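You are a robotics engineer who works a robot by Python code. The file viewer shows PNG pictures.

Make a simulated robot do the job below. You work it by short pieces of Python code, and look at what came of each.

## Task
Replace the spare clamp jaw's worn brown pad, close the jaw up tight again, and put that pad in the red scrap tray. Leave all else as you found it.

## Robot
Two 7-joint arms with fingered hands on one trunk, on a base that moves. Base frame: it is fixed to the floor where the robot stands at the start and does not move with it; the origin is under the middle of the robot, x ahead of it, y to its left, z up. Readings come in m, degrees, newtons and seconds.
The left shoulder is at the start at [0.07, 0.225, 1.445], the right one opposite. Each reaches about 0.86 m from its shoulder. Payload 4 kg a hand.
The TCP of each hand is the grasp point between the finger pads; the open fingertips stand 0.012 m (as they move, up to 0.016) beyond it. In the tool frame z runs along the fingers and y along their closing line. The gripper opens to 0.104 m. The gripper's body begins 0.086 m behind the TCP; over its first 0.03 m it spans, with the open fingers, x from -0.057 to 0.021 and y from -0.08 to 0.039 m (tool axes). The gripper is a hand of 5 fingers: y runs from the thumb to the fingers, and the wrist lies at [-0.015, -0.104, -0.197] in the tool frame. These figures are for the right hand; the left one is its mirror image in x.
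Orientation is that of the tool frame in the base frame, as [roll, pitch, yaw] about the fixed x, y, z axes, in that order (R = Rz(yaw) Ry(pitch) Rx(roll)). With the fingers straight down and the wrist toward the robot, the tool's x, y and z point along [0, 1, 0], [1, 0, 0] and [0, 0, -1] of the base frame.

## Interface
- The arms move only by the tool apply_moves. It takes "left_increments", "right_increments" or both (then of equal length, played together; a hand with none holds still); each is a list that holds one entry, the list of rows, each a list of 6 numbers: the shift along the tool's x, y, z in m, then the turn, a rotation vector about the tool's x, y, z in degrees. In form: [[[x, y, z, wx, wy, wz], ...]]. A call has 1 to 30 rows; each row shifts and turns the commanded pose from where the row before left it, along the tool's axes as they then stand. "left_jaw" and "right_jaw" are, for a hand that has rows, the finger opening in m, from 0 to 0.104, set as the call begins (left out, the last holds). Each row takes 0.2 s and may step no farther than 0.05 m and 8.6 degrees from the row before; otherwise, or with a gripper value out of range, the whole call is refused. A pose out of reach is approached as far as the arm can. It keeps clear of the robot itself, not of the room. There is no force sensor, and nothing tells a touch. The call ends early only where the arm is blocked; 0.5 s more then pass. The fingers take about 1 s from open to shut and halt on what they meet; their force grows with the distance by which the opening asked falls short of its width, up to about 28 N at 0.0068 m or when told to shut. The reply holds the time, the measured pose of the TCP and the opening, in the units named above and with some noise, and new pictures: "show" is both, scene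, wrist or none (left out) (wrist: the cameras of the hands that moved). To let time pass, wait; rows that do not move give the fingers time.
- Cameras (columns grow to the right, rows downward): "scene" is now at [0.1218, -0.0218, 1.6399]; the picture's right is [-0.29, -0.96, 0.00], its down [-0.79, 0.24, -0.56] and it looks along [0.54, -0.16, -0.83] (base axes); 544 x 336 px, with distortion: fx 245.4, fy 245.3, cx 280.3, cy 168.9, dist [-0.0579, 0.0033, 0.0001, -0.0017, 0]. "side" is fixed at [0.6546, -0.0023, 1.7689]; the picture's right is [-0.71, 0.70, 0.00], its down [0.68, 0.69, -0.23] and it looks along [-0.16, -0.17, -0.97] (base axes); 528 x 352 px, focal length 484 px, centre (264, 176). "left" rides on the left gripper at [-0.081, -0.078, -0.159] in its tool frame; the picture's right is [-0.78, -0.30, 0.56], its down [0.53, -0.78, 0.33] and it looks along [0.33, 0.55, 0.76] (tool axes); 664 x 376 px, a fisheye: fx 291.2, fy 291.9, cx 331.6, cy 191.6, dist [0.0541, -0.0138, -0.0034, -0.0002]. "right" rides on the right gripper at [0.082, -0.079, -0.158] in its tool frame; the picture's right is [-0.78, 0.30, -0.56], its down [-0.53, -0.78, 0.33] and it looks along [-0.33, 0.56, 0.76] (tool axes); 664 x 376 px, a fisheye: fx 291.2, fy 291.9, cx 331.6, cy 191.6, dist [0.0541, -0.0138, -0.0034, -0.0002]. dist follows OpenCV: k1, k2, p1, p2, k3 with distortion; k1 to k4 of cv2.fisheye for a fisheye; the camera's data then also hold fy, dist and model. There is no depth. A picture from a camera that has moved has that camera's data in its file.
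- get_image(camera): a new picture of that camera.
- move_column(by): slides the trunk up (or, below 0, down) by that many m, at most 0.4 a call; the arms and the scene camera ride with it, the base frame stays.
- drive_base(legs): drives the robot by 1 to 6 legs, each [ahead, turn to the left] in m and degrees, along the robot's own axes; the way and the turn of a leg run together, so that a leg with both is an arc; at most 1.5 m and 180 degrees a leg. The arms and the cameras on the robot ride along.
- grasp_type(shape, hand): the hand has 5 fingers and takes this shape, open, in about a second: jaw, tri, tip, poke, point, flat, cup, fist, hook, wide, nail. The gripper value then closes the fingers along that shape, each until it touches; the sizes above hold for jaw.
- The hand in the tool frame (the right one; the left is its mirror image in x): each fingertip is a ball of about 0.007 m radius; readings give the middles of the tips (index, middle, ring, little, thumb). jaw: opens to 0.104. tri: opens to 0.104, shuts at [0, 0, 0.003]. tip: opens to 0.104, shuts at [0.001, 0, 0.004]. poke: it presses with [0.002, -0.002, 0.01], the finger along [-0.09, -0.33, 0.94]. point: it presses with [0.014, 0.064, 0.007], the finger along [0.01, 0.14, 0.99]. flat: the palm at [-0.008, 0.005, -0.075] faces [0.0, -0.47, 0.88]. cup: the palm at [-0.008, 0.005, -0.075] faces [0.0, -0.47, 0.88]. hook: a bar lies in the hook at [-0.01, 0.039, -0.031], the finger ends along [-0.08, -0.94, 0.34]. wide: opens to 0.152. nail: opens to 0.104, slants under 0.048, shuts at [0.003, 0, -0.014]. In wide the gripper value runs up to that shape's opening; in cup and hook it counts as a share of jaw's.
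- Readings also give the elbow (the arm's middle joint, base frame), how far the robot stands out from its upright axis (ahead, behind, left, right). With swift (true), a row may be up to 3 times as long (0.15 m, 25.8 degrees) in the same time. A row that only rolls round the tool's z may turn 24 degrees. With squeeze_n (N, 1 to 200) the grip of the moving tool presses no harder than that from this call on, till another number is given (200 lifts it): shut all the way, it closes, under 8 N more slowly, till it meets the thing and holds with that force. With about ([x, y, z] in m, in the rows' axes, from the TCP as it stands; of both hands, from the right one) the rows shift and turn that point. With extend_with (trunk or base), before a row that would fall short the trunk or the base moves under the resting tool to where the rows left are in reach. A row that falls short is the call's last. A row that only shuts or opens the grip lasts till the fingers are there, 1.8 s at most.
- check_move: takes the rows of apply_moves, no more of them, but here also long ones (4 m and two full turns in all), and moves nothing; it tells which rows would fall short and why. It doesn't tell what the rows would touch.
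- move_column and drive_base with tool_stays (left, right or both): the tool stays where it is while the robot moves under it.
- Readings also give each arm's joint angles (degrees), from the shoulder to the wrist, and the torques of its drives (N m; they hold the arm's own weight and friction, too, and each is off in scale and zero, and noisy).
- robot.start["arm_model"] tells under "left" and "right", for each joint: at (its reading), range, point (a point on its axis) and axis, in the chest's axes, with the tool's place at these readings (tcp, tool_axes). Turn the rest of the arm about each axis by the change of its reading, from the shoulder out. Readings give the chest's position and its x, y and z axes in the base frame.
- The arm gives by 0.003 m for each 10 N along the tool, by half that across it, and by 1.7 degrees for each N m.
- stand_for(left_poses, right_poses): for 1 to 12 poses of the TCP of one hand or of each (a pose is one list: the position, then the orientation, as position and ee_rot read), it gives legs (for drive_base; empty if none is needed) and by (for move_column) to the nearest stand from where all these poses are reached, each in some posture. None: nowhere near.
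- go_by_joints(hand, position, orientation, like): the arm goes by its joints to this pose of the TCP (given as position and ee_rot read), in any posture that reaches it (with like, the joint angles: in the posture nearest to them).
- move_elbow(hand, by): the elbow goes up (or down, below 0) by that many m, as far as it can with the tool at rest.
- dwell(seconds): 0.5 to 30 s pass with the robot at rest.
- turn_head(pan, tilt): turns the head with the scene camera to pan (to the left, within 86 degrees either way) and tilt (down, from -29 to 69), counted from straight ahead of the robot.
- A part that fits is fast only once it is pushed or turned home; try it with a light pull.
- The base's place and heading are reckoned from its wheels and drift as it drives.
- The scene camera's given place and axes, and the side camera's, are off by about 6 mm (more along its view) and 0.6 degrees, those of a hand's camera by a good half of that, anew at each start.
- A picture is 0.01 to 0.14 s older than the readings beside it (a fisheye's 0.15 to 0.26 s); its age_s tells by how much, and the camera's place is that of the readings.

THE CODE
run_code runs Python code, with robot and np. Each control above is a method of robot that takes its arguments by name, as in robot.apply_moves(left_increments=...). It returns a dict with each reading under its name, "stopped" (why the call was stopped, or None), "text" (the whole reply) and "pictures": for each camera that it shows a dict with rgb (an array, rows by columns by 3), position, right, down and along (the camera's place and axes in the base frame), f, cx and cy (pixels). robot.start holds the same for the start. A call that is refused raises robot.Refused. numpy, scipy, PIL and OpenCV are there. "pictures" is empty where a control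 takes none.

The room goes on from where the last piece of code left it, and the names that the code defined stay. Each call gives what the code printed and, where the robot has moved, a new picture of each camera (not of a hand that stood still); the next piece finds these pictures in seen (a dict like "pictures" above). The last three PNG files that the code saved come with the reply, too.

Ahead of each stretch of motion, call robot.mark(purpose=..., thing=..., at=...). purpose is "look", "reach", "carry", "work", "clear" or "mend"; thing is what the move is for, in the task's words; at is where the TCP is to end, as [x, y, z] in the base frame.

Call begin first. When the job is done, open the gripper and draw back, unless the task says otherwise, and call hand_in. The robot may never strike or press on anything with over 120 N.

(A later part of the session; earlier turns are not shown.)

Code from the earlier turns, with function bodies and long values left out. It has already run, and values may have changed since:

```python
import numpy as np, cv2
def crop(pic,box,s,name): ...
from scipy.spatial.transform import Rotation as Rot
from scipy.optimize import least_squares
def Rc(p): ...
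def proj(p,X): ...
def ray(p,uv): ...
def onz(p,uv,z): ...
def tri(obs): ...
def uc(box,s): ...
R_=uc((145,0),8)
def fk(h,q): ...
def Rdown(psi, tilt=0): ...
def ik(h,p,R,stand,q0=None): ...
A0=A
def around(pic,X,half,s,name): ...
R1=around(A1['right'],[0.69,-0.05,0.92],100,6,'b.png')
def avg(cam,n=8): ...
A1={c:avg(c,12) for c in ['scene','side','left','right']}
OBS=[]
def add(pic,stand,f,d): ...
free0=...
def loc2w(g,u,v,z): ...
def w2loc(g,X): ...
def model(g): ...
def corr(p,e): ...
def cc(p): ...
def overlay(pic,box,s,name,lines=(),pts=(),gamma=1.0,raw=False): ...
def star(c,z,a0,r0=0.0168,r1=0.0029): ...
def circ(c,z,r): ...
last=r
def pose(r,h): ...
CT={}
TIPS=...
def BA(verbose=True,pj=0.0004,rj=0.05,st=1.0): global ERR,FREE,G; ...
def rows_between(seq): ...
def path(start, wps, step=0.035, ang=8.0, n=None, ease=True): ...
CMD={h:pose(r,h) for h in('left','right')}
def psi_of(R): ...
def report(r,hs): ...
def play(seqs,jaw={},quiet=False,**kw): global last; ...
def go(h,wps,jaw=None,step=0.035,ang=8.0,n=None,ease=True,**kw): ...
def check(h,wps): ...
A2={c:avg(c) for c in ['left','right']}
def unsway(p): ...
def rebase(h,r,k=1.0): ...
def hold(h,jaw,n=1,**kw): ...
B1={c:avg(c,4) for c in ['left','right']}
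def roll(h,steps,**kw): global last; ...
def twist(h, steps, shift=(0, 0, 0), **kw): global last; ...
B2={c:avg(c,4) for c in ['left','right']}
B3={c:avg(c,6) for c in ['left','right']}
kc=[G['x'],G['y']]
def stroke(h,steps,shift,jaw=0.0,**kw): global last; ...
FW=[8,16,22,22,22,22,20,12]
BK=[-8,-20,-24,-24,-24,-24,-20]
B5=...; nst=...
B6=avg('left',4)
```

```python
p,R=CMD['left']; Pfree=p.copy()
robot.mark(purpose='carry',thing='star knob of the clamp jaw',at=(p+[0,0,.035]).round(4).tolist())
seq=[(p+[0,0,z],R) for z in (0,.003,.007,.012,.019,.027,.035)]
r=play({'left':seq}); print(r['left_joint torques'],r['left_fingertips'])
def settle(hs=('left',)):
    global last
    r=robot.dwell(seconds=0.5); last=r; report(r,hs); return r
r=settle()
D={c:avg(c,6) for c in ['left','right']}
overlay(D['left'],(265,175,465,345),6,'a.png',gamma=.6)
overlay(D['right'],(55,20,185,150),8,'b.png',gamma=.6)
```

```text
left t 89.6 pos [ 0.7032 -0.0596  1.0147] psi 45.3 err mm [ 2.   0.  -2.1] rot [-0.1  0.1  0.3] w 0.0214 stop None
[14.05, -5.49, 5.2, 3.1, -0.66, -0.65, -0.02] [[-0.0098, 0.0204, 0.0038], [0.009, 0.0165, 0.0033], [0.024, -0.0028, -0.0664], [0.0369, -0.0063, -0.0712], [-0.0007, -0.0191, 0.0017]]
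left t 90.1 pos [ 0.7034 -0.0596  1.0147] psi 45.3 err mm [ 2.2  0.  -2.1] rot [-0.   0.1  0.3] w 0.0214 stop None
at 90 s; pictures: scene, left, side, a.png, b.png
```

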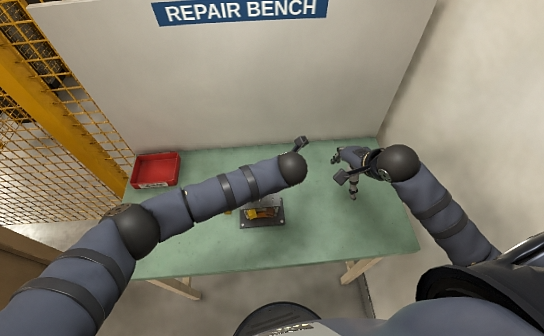

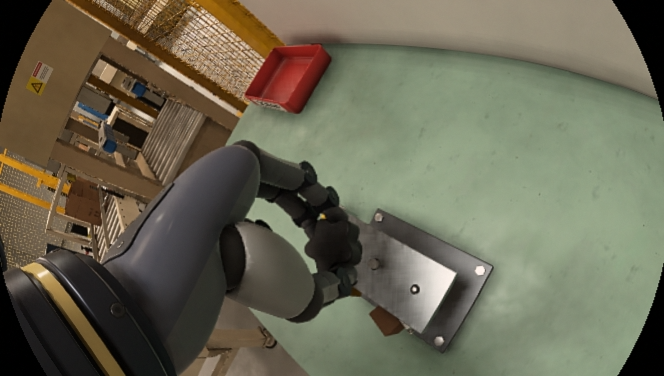

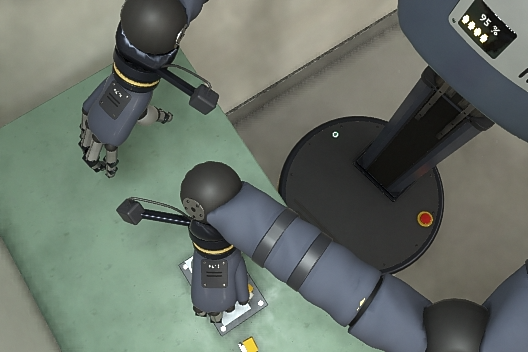

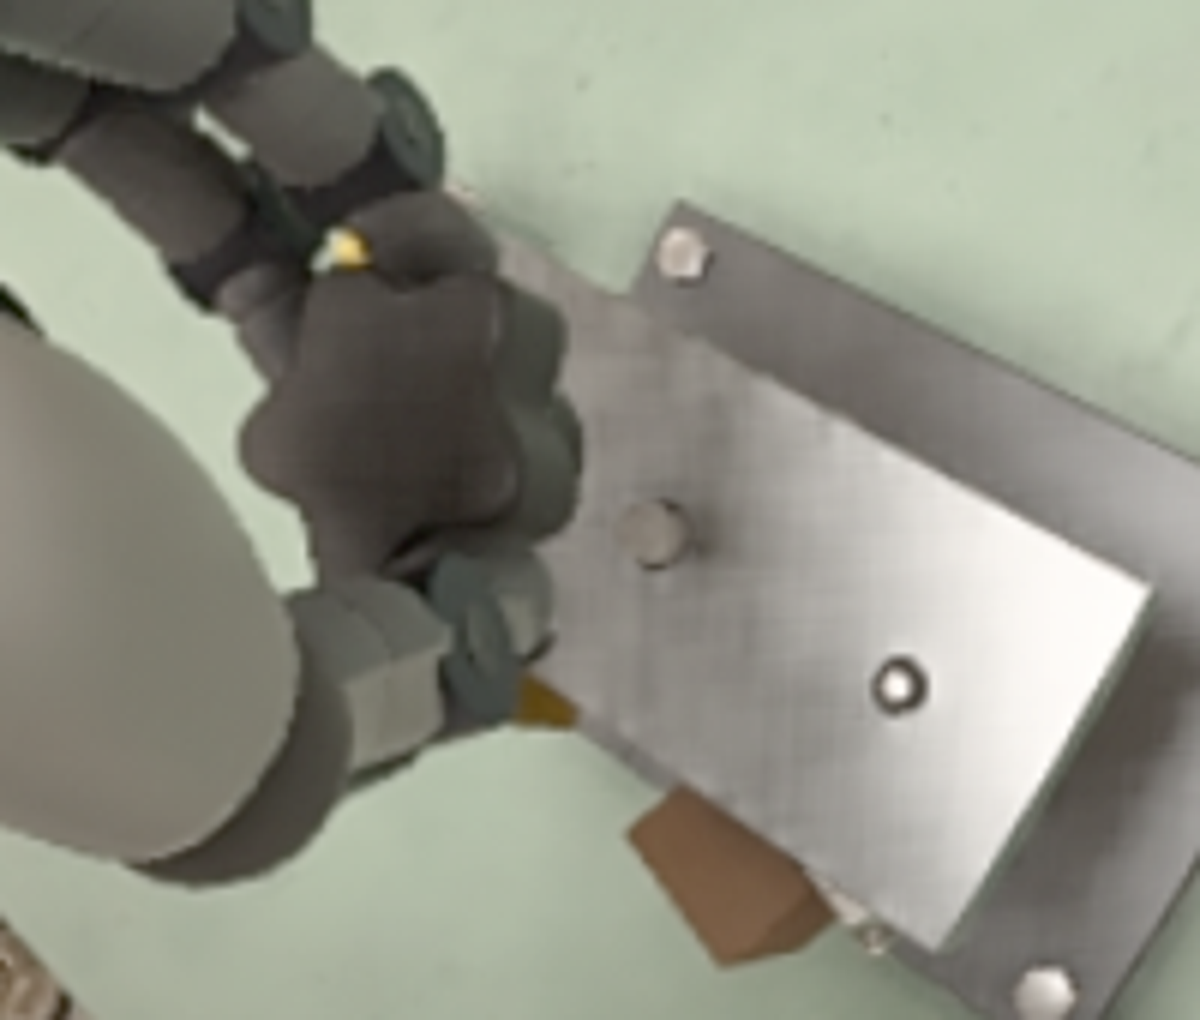

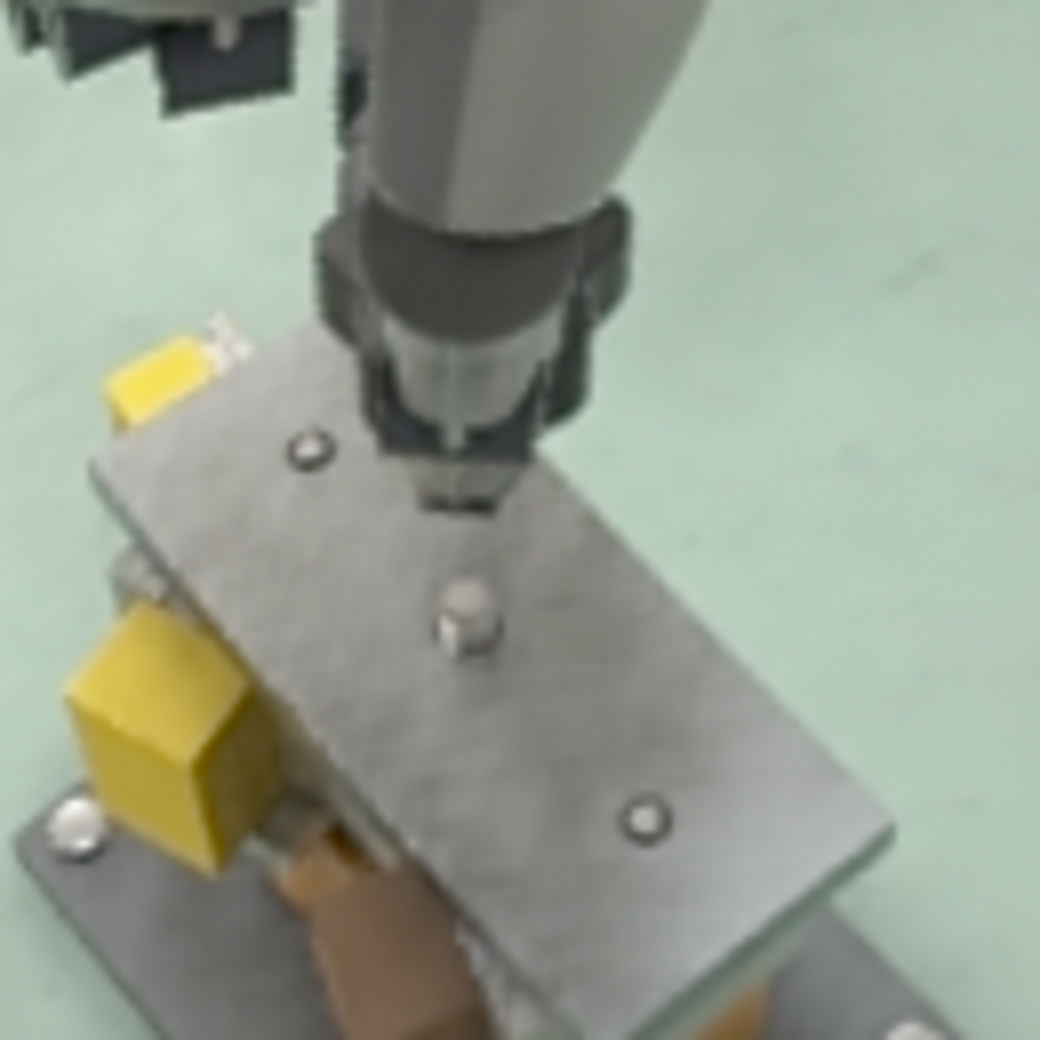

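```python
RP=[A2['right'],B1['right'],B2['right'],B3['right'],B5['right'],D['right']]
for p in RP: print(p['position'].round(4),np.degrees(Rot.from_matrix(Rc(p).T@Rc(RP[0])).as_rotvec()).round(2))
def meanpose(ps,base):
    q=dict(base); q['position']=np.mean([p['position'] for p in ps],0); q['right'],q['down'],q['along']=Rot.from_matrix([Rc(p) for p in ps]).mean().as_matrix(); return q
OBS[4]=(meanpose(RP,A1['right']),1,OBS[4][2]); OBS[7]=(meanpose(RP,A2['right']),1,OBS[7][2])
OBS.pop(8)
La=uc((265,175),6);Ra=uc((55,20),8)
free0['stud']=[0.7016,-0.06,0.959]
add(D['left'],1,La,dict(sBL=(683,253),sFR=(1045,994),pinR=(899,686),pBR=(1151,588),pFR=(934,950),bBL=(680,200),brFR=(723,967),brFL=(626,833),stud=(651,533)))
add(D['left'],1,lambda x,y:(x,y),dict(sBR=(480,270.5))); o=OBS.pop(); OBS[-1][2].update(o[2])
add(meanpose(RP,D['right']),1,Ra,dict(stud=(466,600),pinL=(311,450),pinR=(646,820),pBR=(895,825),pFL=(88,462),yFR=(193,766),yFL=(65,697),sFL=(77,827)))
BA(pj=0.0005,rj=0.1)
overlay(A1['left'],(475,192,520,237),20,'a.png',gamma=.7)
overlay(A0['left'],(405,90,440,130),24,'b.png',gamma=.7)
overlay(A0['right'],(155,0,195,40),24,'c.png',gamma=.7)
```

```text
[ 0.5602 -0.2033  1.2335] [0. 0. 0.]
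[ 0.5607 -0.2048  1.2315] [-0.03  0.08  0.07]
[ 0.5596 -0.2045  1.2339] [0.02 0.03 0.08]
[ 0.5605 -0.2038  1.2336] [-0.07  0.08  0.07]
[ 0.5608 -0.2053  1.2326] [-0.21  0.12  0.13]
[ 0.5605 -0.2049  1.2326] [-0.22  0.13  0.13]
side rms 0.22 {} jit [-0. -0. -0.] [-0.01  0.01 -0.01]
left rms 0.31 {'pFL': [-0.1, 0.9], 'brFL': [-0.8, 0.1]} jit [-0.6  0.1 -0.2] [ 0.05 -0.09 -0.04]
right rms 0.3 {} jit [0.3 0.2 0.1] [-0.04  0.02  0.04]
left rms 0.27 {} jit [0.5 0.1 1.3] [-0.03 -0.06 -0.01]
right rms 0.25 {} jit [-0.2 -0.5 -0.1] [-0.    0.    0.02]
scene rms 0.26 {} jit [0. 0. 0.] [ 0.01 -0.01 -0.02]
left rms 0.43 {'yFL': [-1.3, 0.9], 'bFL': [-0.0, 0.9]} jit [-1.2 -0.5  0.8] [ 0.   -0.05 -0.05]
right rms 0.17 {} jit [-0.4 -0.1 -0. ] [ 0.02 -0.01 -0.04]
left rms 0.3 {'yFL': [0.8, -0.2]} jit [ 0.7  0.9 -0.8] [-0.07  0.12  0.09]
left rms 0.31 {} jit [ 0.4  0.7 -1.7] [-0.18  0.12 -0.02]
right rms 0.33 {} jit [-0.1 -0.  -0.2] [ 0.02 -0.05 -0.01]
tips right [[-0.5, 1.1], [-0.3, -0.3], [0.3, 1.7], [2.4, -0.5]]
tips left [[0.9, -0.3], [-0.1, -0.3], [0.1, -1.3], [-2.4, -1.7]]
tips left [[0.8, -0.0], [0.3, -0.2]]
x 0.7015(5), y -0.0601(4), yaw -11.0428(1107), usf -0.0425(3), usb 0.0379(4), vs 0.0653(2), zs 0.8697(11), ubf -0.0518(4), ubb 0.0476(4), vb 0.0746(2), zb 0.8648(11), upf -0.0261(3), upb 0.0256(3), vp 0.0619(1), zp 0.9526(9), upin -0.0004(3), vpin 0.0402(1), zpin 0.9536(9), zk 0.9778(9)
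brFR [ 0.6487 -0.087   0.9435] [-0.0467 -0.0365  0.9435]
brFL [ 0.6601 -0.0658  0.9435] [-0.0396 -0.0136  0.9435]
yFR [ 0.6654 -0.0387  0.9445] [-0.0396  0.0141  0.9445]
yFL [ 0.6623 -0.0154  0.9441] [-0.047   0.0363  0.9441]
spFR [0.7233 0.0416 0.8882] [0.0019 0.104  0.8882]
spFL [0.7302 0.0637 0.8885] [0.0044 0.127  0.8885]
stud [ 0.7013 -0.061   0.9594] [-1.000e-04 -1.000e-03  9.594e-01]
left [ 0.7 -2.6  6.1] [-0.07  0.29  0.03]
right [ 5.8  1.3 -5.5] [-0.69  0.06 -0.15]
scene [0.1 2.  5.5] [ 0.17 -0.15 -0.44]
side [-0.7 -0.1 -3.2] [-0.23  0.24 -0.14]
odo [ 0.0009 -0.0012 -0.0007]
at 90 s; pictures: a.png, b.png, c.png
```

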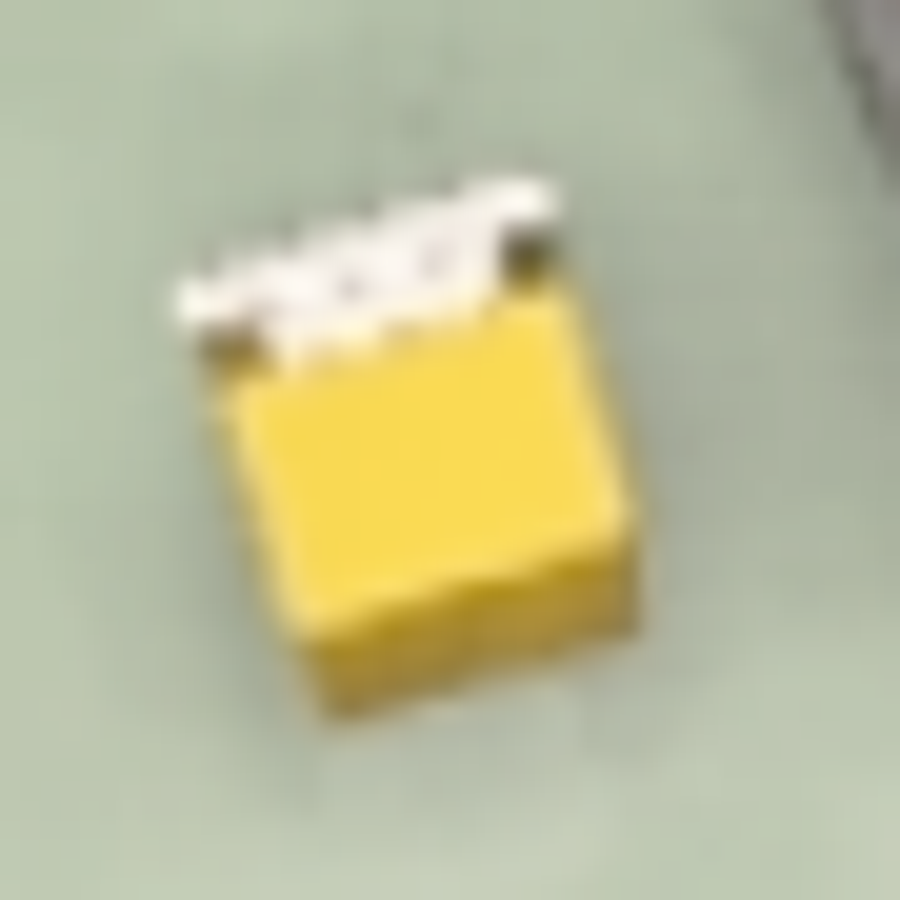

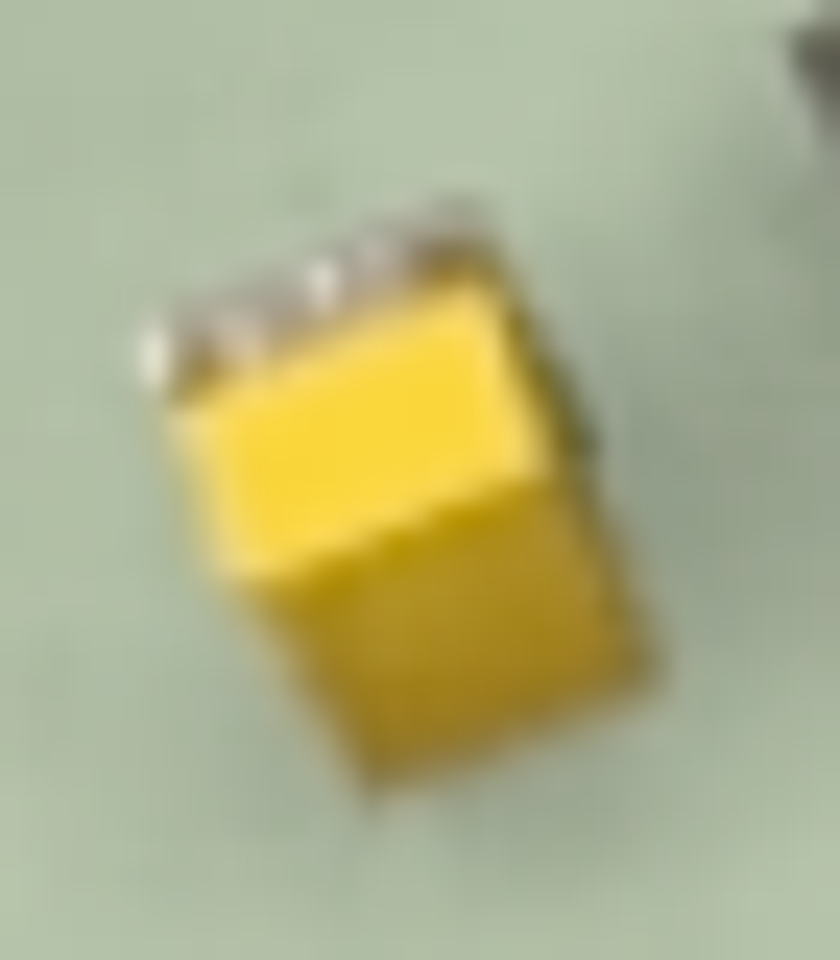

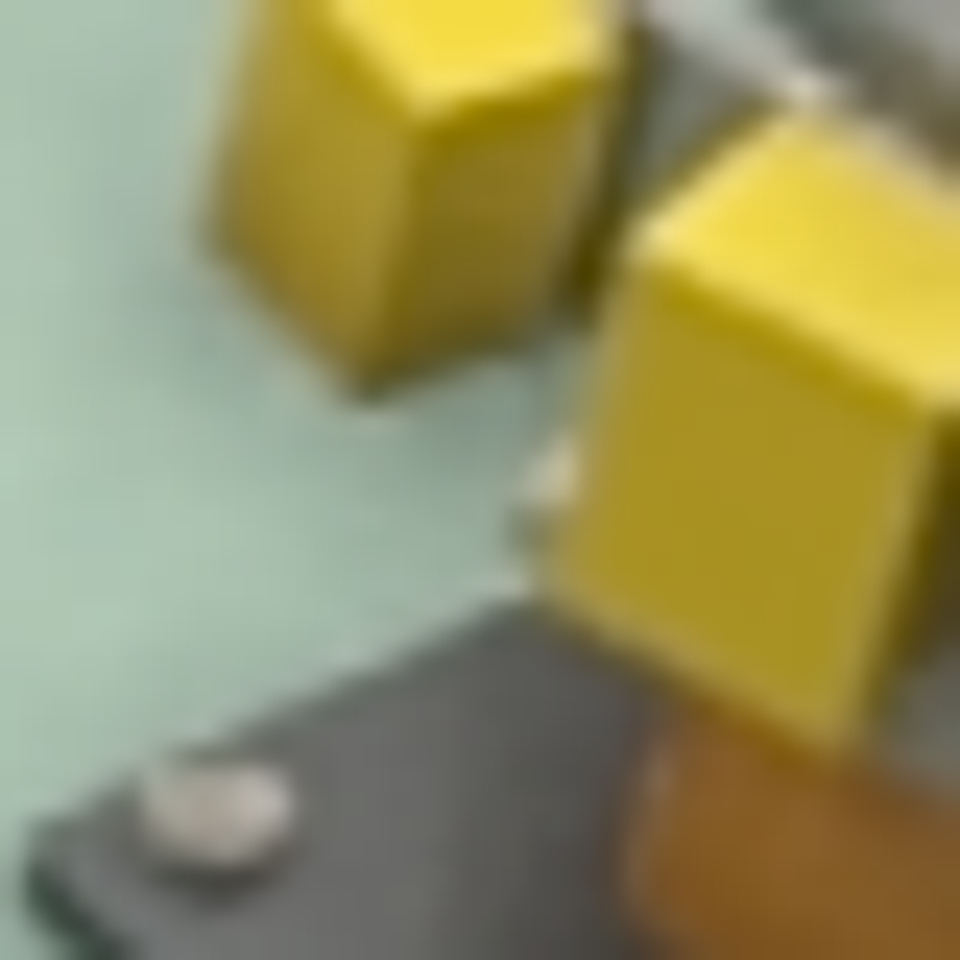

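```python
def zbelow(p,uv,X):
    s=least_squares(lambda z:proj(p,[X[0],X[1],z[0]])[0]-uv,[X[2]-.03]); return round(s.x[0],4),s.fun.round(1)
fb=uc((405,90),24);fc=uc((155,0),24)
for p,f,t,b,k in[(A0['left'],fb,(232,590),(372,803),'spFL'),(A0['left'],fb,(555,478),(667,688),'spFR'),(A0['right'],fc,(420,115),(368,405),'spFR')]:
    X=onz(cc(p),f(*t),FREE[k][2]); print(X.round(4),zbelow(cc(p),np.array(f(*b)),X))
# fitted yellow pad height, plate thickness, base thickness
for p,f,t,b,z in[(A1['right'],R1,(446,575),(466,659),.9443),(A1['right'],R1,(582,795),(596,863),.9435),(A1['right'],R1,(977,621),(975,640),.9526),(A0['right'],R_,(549,728),(549,746),.8648)]:
    X=onz(cc(p),f(*t),z); print(X.round(4),zbelow(cc(p),np.array(f(*b)),X))
# knob in the left hand, tool frame
def overlay_tool(pic,box,s,name,lines=(),pts=(),gamma=1.0):
    q=dict(CT[pic['cam']]); q['rgb']=pic['rgb']; return overlay(q,box,s,name,lines,pts,gamma)
kt=lambda x,y,z,a:[(star([x,y],z,a,.0165,.003),'red'),(star([x,y],z+.012,a,.0165,.003),'cyan'),(circ([x,y],z+.025,.01),'yellow')]
overlay_tool(D['left'],(285,195,385,295),10,'a.png',kt(0,0,-.0045,94),gamma=.5)
p,R=pose(last,'left'); print(R.T@(np.array([G['x'],G['y'],p[2]])-p))
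```

```text
[0.73   0.0624 0.8885] (np.float64(0.8589), array([-0.2,  0.1]))
[0.7219 0.0394 0.8882] (np.float64(0.8606), array([ 0., -0.]))
[0.7241 0.0407 0.8882] (np.float64(0.8602), array([-0.8, -0.2]))
[ 0.664  -0.0359  0.9443] (np.float64(0.9149), array([ 0.3, -0.1]))
[ 0.6471 -0.0856  0.9435] (np.float64(0.9156), array([ 0.4, -0.1]))
[ 0.7132 -0.1245  0.9526] (np.float64(0.946), array([-0.3, -0. ]))
[ 0.6377 -0.1232  0.8648] (np.float64(0.8596), array([-0.8, -0.3]))
[ 9.87668870e-04 -1.64603503e-03  4.59668776e-06]
at 90 s; pictures: a.png
```

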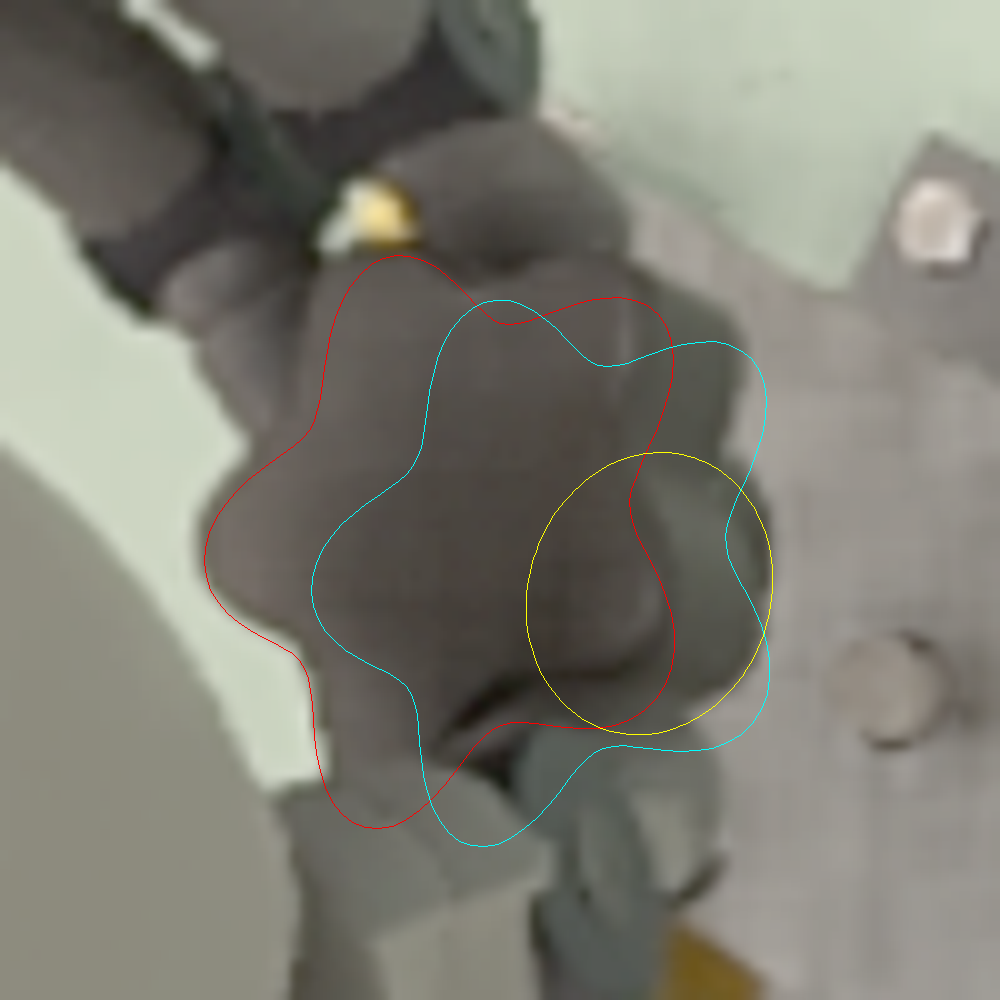

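```python
CMD['left']=(CMD['left'][0]+[0.0015,-0.0003,-0.0016],CMD['left'][1])
KS=np.array([0.66,0.175,0.8802])
robot.mark(purpose='carry',thing='star knob of the clamp jaw',at=KS.tolist())
r=go('left',[([0.69,0.04,1.02],Rdown(5)),(KS+[0,0,0.06],Rdown(-52)),(KS+[0,0,0.012],Rdown(-60))],step=0.04,ang=8.3)
e=pose(r,'left')[0]-CMD['left'][0]; print(r['left_joint torques'])
r=go('left',[(KS-[0,0,e[2]],Rdown(-60))],step=0.004); print(r['left_joint torques'],r['left_fingertips'])
E1=avg('left',4); overlay_tool(E1,(265,175,425,315),7,'a.png',kt(0,0.002,-.0045,88),gamma=.5)
```

```text
left t 93.3 pos [0.6596 0.1749 0.8928] psi -59.5 err mm [-0.4 -0.1  0.6] rot [-0.4  0.   0.5] w 0.0218 stop None
[11.83, 1.58, 4.72, 1.86, -0.17, 0.26, -0.02]
left t 94.5 pos [0.6586 0.1751 0.8794] psi -59.4 err mm [-1.4  0.1 -0.2] rot [-0.2  0.2  0.6] w 0.022 stop None
[12.13, 0.85, 4.92, 1.57, -0.17, 0.36, -0.01] [[-0.0081, 0.0197, 0.0041], [0.0095, 0.0159, 0.0032], [0.024, -0.0028, -0.0664], [0.037, -0.0055, -0.0708], [-0.0007, -0.0191, 0.0017]]
at 95 s; pictures: scene, left, side, a.png
```

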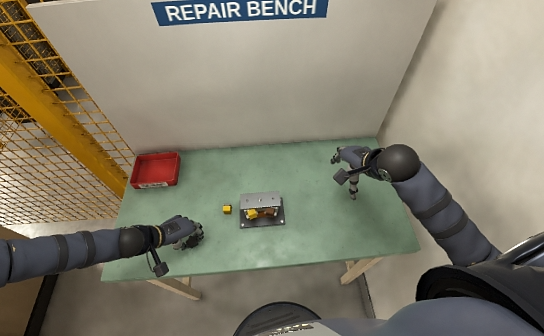

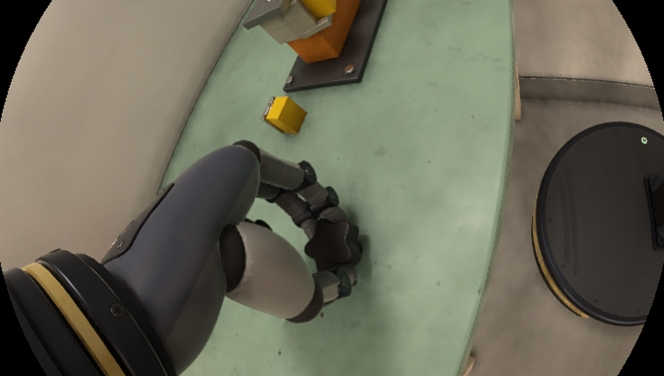

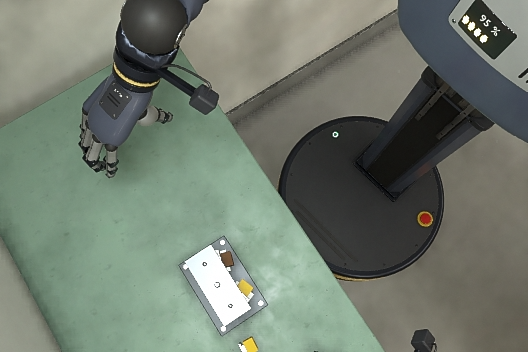

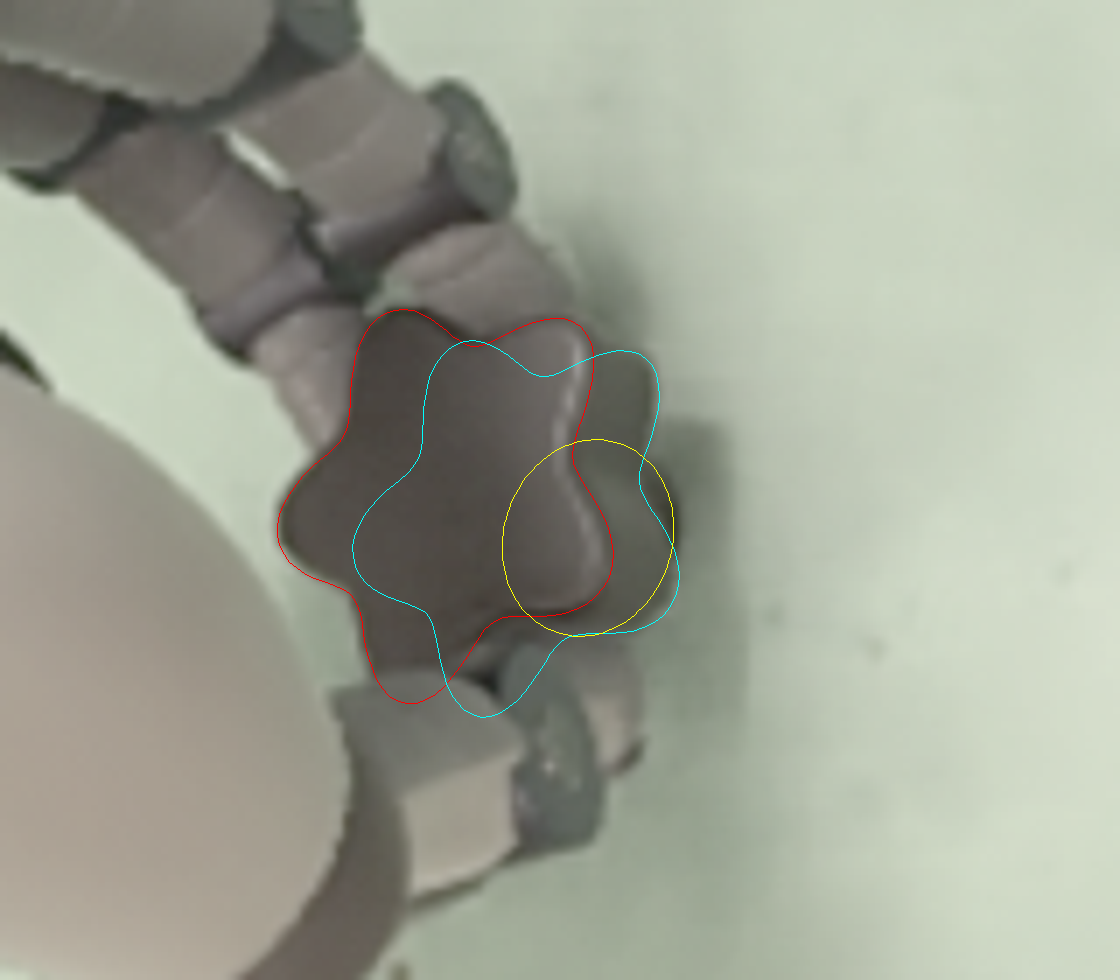

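```python
p,R=CMD['left']
r=play({'left':[(p,R),(p-[0,0,.0015],R)]}); print(r['left_joint torques'])
robot.mark(purpose='clear',thing='star knob of the clamp jaw',at=[0.675,0.175,0.96])
p,R=CMD['left']
r=play({'left':[(p,R)]+path((p,R),[(p+[0,0,.03],R),([0.675,0.175,0.96],Rdown(-85))],step=.025)},{'left':0.052})
PL=np.array([G['x'],G['y']-0.0002,0.953]); yaw=G['yaw']
robot.mark(purpose='reach',thing='keeper plate of the clamp jaw',at=PL.round(4).tolist())
robot.grasp_type(shape='tri',hand='right')
seq=path(CMD['right'],[(PL+[-0.01,-0.06,0.075],Rdown(-8)),(PL+[0,0,0.03],Rdown(yaw))],step=0.04)
r=play({'right':seq+[seq[-1]]},{'right':0.07})
r=settle(('right','left')); print(r['right_fingertips'])
F={c:avg(c,6) for c in ['left','right']}
Rf=around(F['right'],[0.70,-0.06,0.94],120,5,'a.png');Lf=around(F['left'],[0.71,-0.02,0.94],85,7,'b.png')
```

```text
left t 95.0 pos [0.6579 0.1749 0.8792] psi -59.4 err mm [-2.1 -0.1  1.1] rot [-0.2  0.1  0.6] w 0.022 stop None
[12.63, 1.26, 4.49, 1.84, -0.14, 0.27, 0.0]
left t 97.5 pos [0.6721 0.1749 0.9603] psi -84.7 err mm [-2.9 -0.1  0.3] rot [-0.2  0.1  0.3] w 0.0525 stop None
right t 100.5 pos [ 0.7009 -0.0594  0.9807] psi -11.1 err mm [-0.6  0.9 -2.3] rot [-0.1  0.  -0.1] w 0.0701 stop None
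right t 101.0 pos [ 0.7009 -0.0595  0.9808] psi -11.1 err mm [-0.6  0.8 -2.2] rot [-0.1  0.  -0.1] w 0.0701 stop None
left t 101.0 pos [0.6723 0.1747 0.9603] psi -84.7 err mm [-2.7 -0.3  0.3] rot [-0.2  0.1  0.3] w 0.0525 stop None
[[0.0093, 0.042, 0.0046], [-0.0091, 0.042, 0.0042], [-0.0248, -0.0065, -0.055], [-0.0359, -0.0076, -0.0625], [0.0003, -0.0427, 0.0026]]
a.png box (182, 139, 422, 379) scale 5
b.png box (194, 18, 364, 188) scale 7
at 101 s; pictures: scene, right, left, side, a.png, b.png
```

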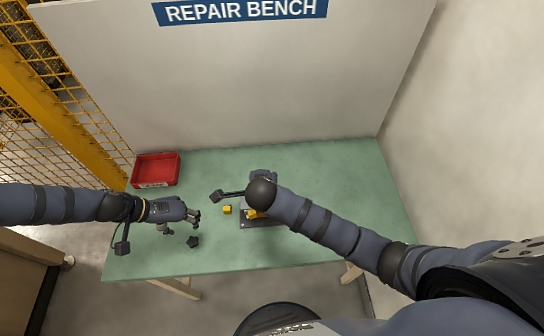

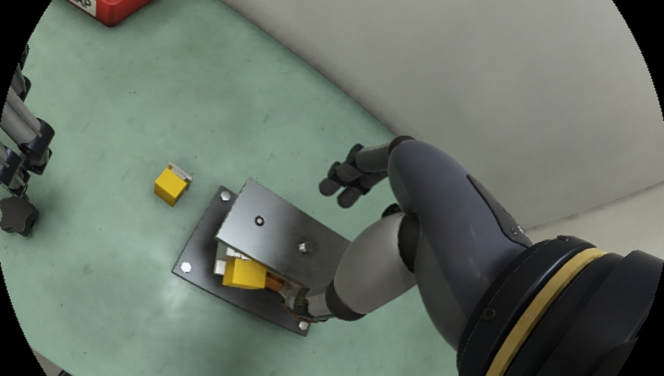

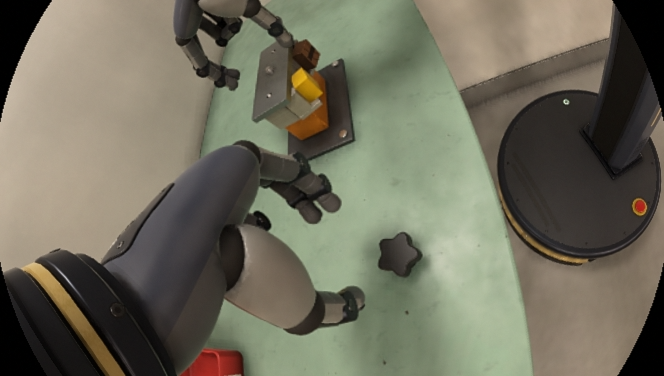

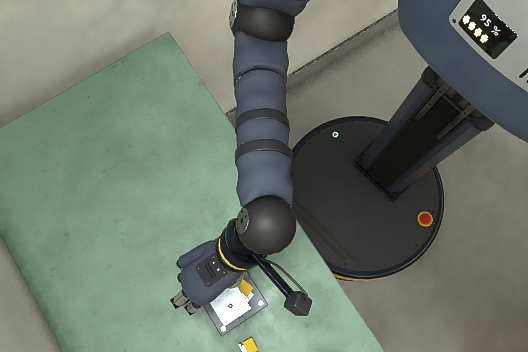

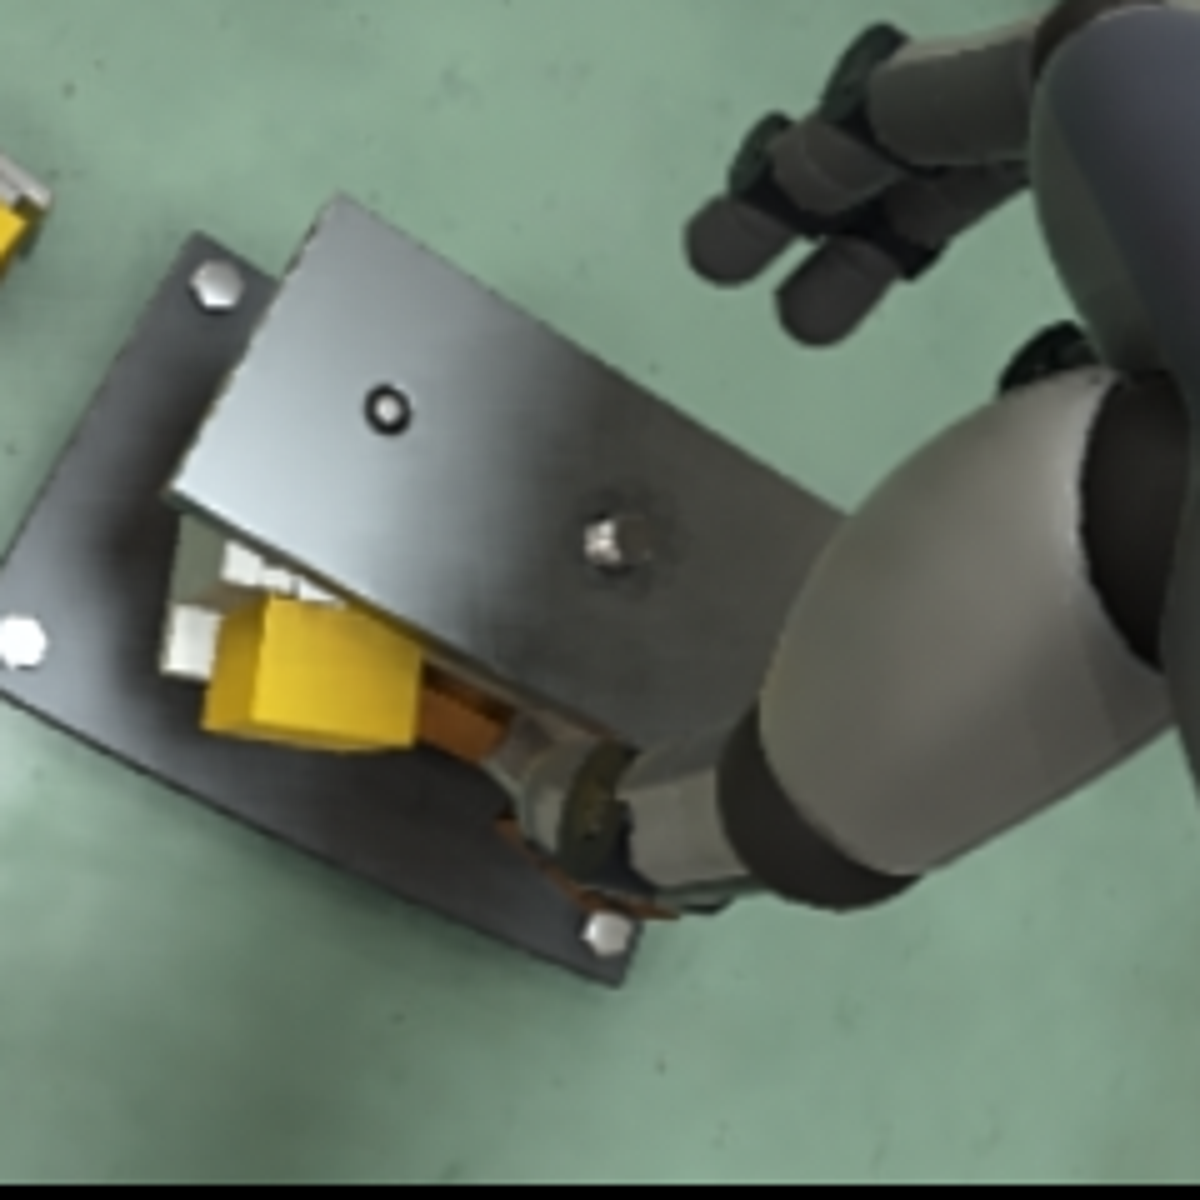

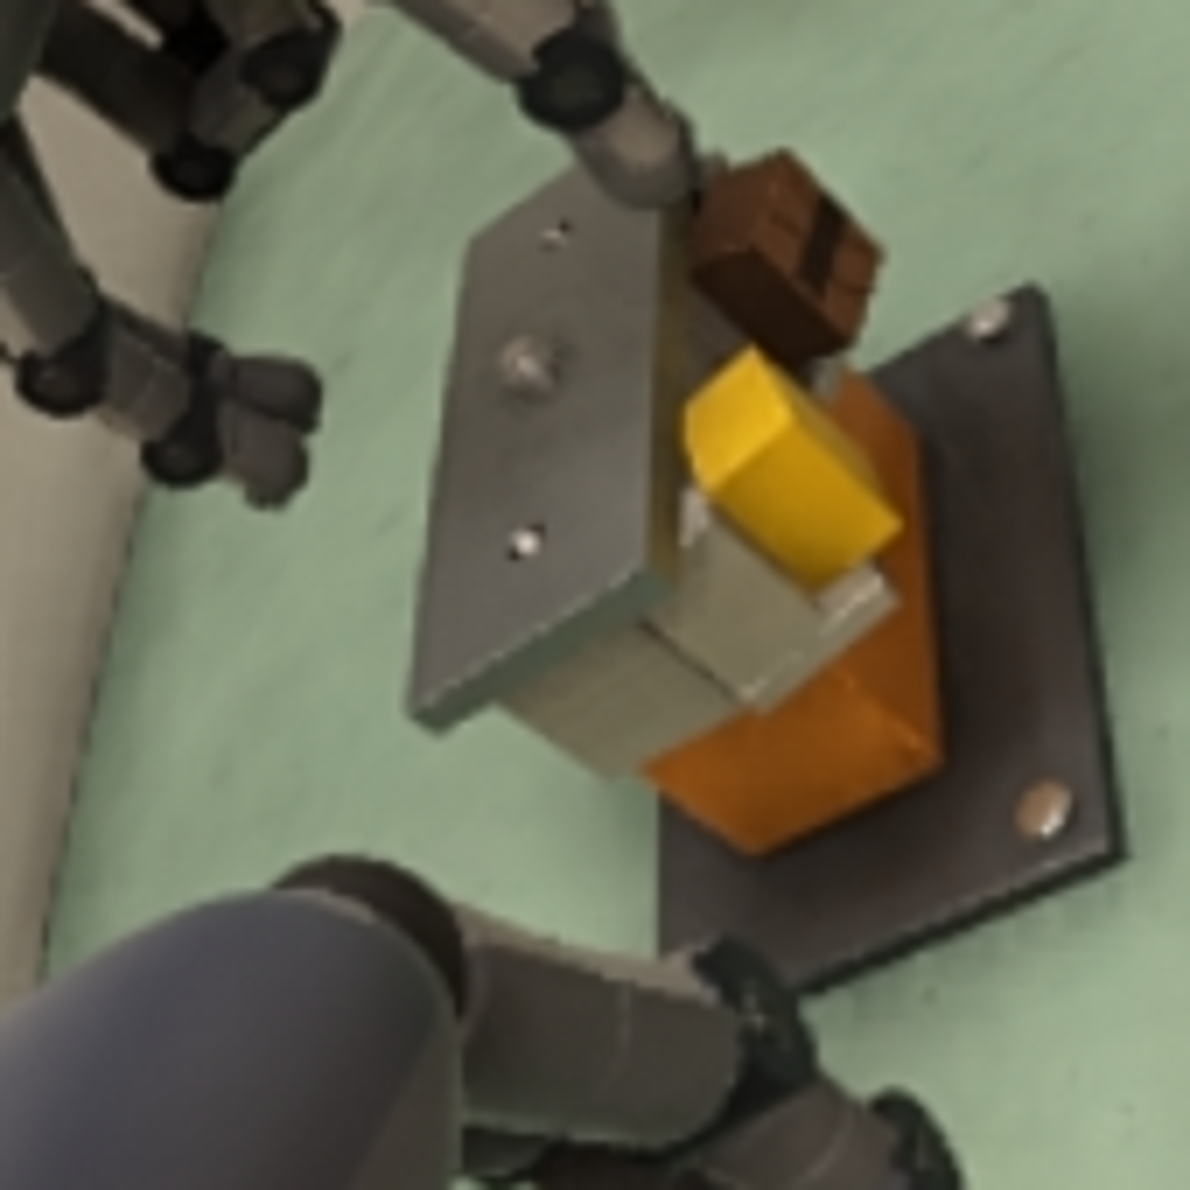

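```python
rF=r
add(F['right'],1,Rf,dict(sBL=(216,285),sFL=(21,641),sFR=(606,933),pinL=(388,409),pBL=(338,193),pFL=(169,488),bBL=(196,230),bFR=(621,987),yFL=(251,718),yFR=(415,743),stud=(628,538)))
add(F['left'],1,Lf,dict(sFR=(987,317),sFL=(1044,809),pinR=(554,234),pinL=(526,542),stud=(520,357),pBR=(470,241),pBL=(409,713),pFL=(641,566),yFR=(752,347),yFL=(790,413),brFR=(762,161),brFL=(747,249),bFR=(1033,283),bFL=(1116,850)))
OBS[-1][2].pop('brFR')
TIPS.append(('right',np.array(r['right_fingertips'])[[0,1]],np.array([Rf(729,241),Rf(819,303)])))
BA(pj=0.0007,rj=0.1)
tp,tR=pose(r,'right'); tips=np.array(r['right_fingertips'])@tR.T+tp
print('index pred in left',proj(cc(F['left']),tips[[0,1,4]]).round(1),'seen',Lf(272,464),Lf(283,392),Lf(644,160))
for a,b in[((729,241),(272,464)),((819,303),(283,392))]:
    X,e=tri([(cc(F['right']),np.array(Rf(*a))),(cc(F['left']),np.array(Lf(*b)))]); print(X.round(4),e)
print(tips.round(4))
X=onz(cc(F['left']),Lf(641,566),G['zp']);print(zbelow(cc(F['left']),np.array(Lf(671,590)),X))
X=onz(cc(F['left']),Lf(409,713),G['zp']);print(zbelow(cc(F['left']),np.array(Lf(437,735)),X))
```

```text
side rms 0.21 {} jit [-0. -0. -0.] [-0.01  0.01 -0.01]
left rms 0.31 {'pFL': [0.0, 0.9], 'brFL': [-0.9, 0.1]} jit [-0.9  0.1 -0.4] [ 0.07 -0.06 -0.03]
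right rms 0.31 {'yFR': [0.8, -0.1]} jit [ 0.5  0.1 -0.1] [-0.01 -0.    0.05]
left rms 0.25 {} jit [ 1.  -0.2  1.5] [-0.01 -0.03 -0.02]
right rms 0.25 {} jit [-0.2 -1.  -0.2] [-0.04  0.02  0.02]
scene rms 0.26 {} jit [0.  0.1 0.1] [ 0.01 -0.01 -0.02]
left rms 0.44 {'yFL': [-1.3, 1.1], 'bFL': [0.0, 0.9]} jit [-1.6 -0.8  0.8] [-0.01 -0.02 -0.07]
right rms 0.18 {} jit [-0.5 -0.3 -0.1] [ 0.01  0.01 -0.02]
left rms 0.29 {} jit [ 0.6  0.8 -1. ] [-0.01  0.07  0.08]
left rms 0.34 {'stud': [-0.9, -0.2]} jit [ 0.4  1.1 -2.3] [-0.12  0.09 -0.01]
right rms 0.32 {'stud': [0.3, 1.0]} jit [-0.2 -0.2 -0.3] [ 0.02 -0.04  0.01]
right rms 0.3 {} jit [0.2 0.8 0.3] [ 0.   -0.   -0.06]
left rms 0.42 {'pBL': [-0.8, 0.3], 'pFL': [0.8, 0.1], 'brFL': [1.2, -0.3]} jit [0.5 0.9 0.2] [-0.09 -0.    0.02]
tips right [[-0.3, 0.8], [-0.0, -0.6], [0.6, 1.5], [2.4, -0.5]]
tips left [[0.8, -0.2], [-0.2, -0.2], [-0.1, -1.2], [-2.3, -1.4]]
tips left [[0.7, 0.0], [0.2, -0.1]]
tips right [[-1.0, 0.0], [-0.3, 0.2]]
x 0.7014(5), y -0.0603(4), yaw -11.0688(1021), usf -0.0424(3), usb 0.0377(4), vs 0.0651(1), zs 0.8704(9), ubf -0.0517(4), ubb 0.0476(4), vb 0.0746(2), zb 0.8654(9), upf -0.0260(3), upb 0.0254(3), vp 0.0617(1), zp 0.9531(8), upin -0.0004(3), vpin 0.0401(1), zpin 0.9540(8), zk 0.9782(9)
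brFR [ 0.6487 -0.0872  0.944 ] [-0.0466 -0.0365  0.944 ]
brFL [ 0.6601 -0.066   0.944 ] [-0.0394 -0.0135  0.944 ]
yFR [ 0.6654 -0.039   0.945 ] [-0.0395  0.014   0.945 ]
yFL [ 0.6624 -0.0157  0.9448] [-0.0469  0.0363  0.9448]
spFR [0.7231 0.0412 0.8889] [0.0017 0.1037 0.8889]
spFL [0.73   0.0632 0.8892] [0.0043 0.1267 0.8892]
stud [ 0.7011 -0.0604  0.9586] [-3.000e-04 -2.000e-04  9.586e-01]
left [ 0.6 -2.7  6.4] [-0.09  0.33  0.05]
right [ 5.8  1.6 -5. ] [-0.67  0.02 -0.15]
scene [0.1 2.  6.2] [ 0.17 -0.14 -0.42]
side [-0.9 -0.  -2.1] [-0.22  0.25 -0.12]
odo [ 0.0004 -0.0012 -0.0003]
index pred in left [[232.8  84.7]
 [234.6  74.4]
 [285.3  40.8]] seen (232.42857142857144, 83.85714285714286) (234.0, 73.57142857142857) (285.57142857142856, 40.42857142857143)
[ 0.7434 -0.0575  0.978 ] [array([-0.1,  0.8]), array([-0.4,  0.2])]
[ 0.7393 -0.074   0.9793] [array([-0.1,  0.7]), array([-0.4,  0.2])]
[[ 0.7439 -0.0585  0.9762]
 [ 0.7404 -0.0765  0.9766]
 [ 0.6898 -0.0825  1.0358]
 [ 0.6866 -0.0932  1.0434]
 [ 0.6591 -0.051   0.9782]]
(np.float64(0.9463), array([-0. ,  0.1]))
(np.float64(0.9465), array([ 0.2, -0.3]))
at 101 s; pictures: none, as the robot has not moved
```

```python
rebase('right',last,1.0); rebase('left',last,0.8)
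PL=np.array([G['x']-0.0003,G['y'],0.9528]); yaw=G['yaw']
r=go('right',[(PL,Rdown(yaw))],step=0.012)
e=pose(r,'right')[0]-PL
if abs(e[2])<0.0015:
    r=hold('right',0.0); print(r['right_fingertips'],r['right_joint torques'])
rGrip=r; cmdGrip=CMD['right']
H={c:avg(c,6) for c in ['left','right']}
overlay(H['right'],(182,139,422,376),5,'a.png',gamma=.7);overlay(H['left'],(194,18,364,188),7,'b.png',gamma=.7)
```

```text
right t 102.1 pos [ 0.7011 -0.0607  0.9534] psi -11.1 err mm [-0.  -0.4  0.6] rot [-0.1  0.  -0. ] w 0.0701 stop None
right t 103.8 pos [ 0.7015 -0.0608  0.9532] psi -11.1 err mm [ 0.4 -0.5  0.4] rot [ 0.  0. -0.] w 0.0415 stop None
[[0.0088, 0.0291, 0.004], [-0.0086, 0.0297, 0.0041], [-0.0253, -0.007, -0.06], [-0.0362, -0.0063, -0.0665], [-0.0004, -0.0313, 0.0036]] [9.21, -1.49, 2.02, 7.04, -0.43, 0.23, 0.0]
at 104 s; pictures: scene, right, side, a.png, b.png
```

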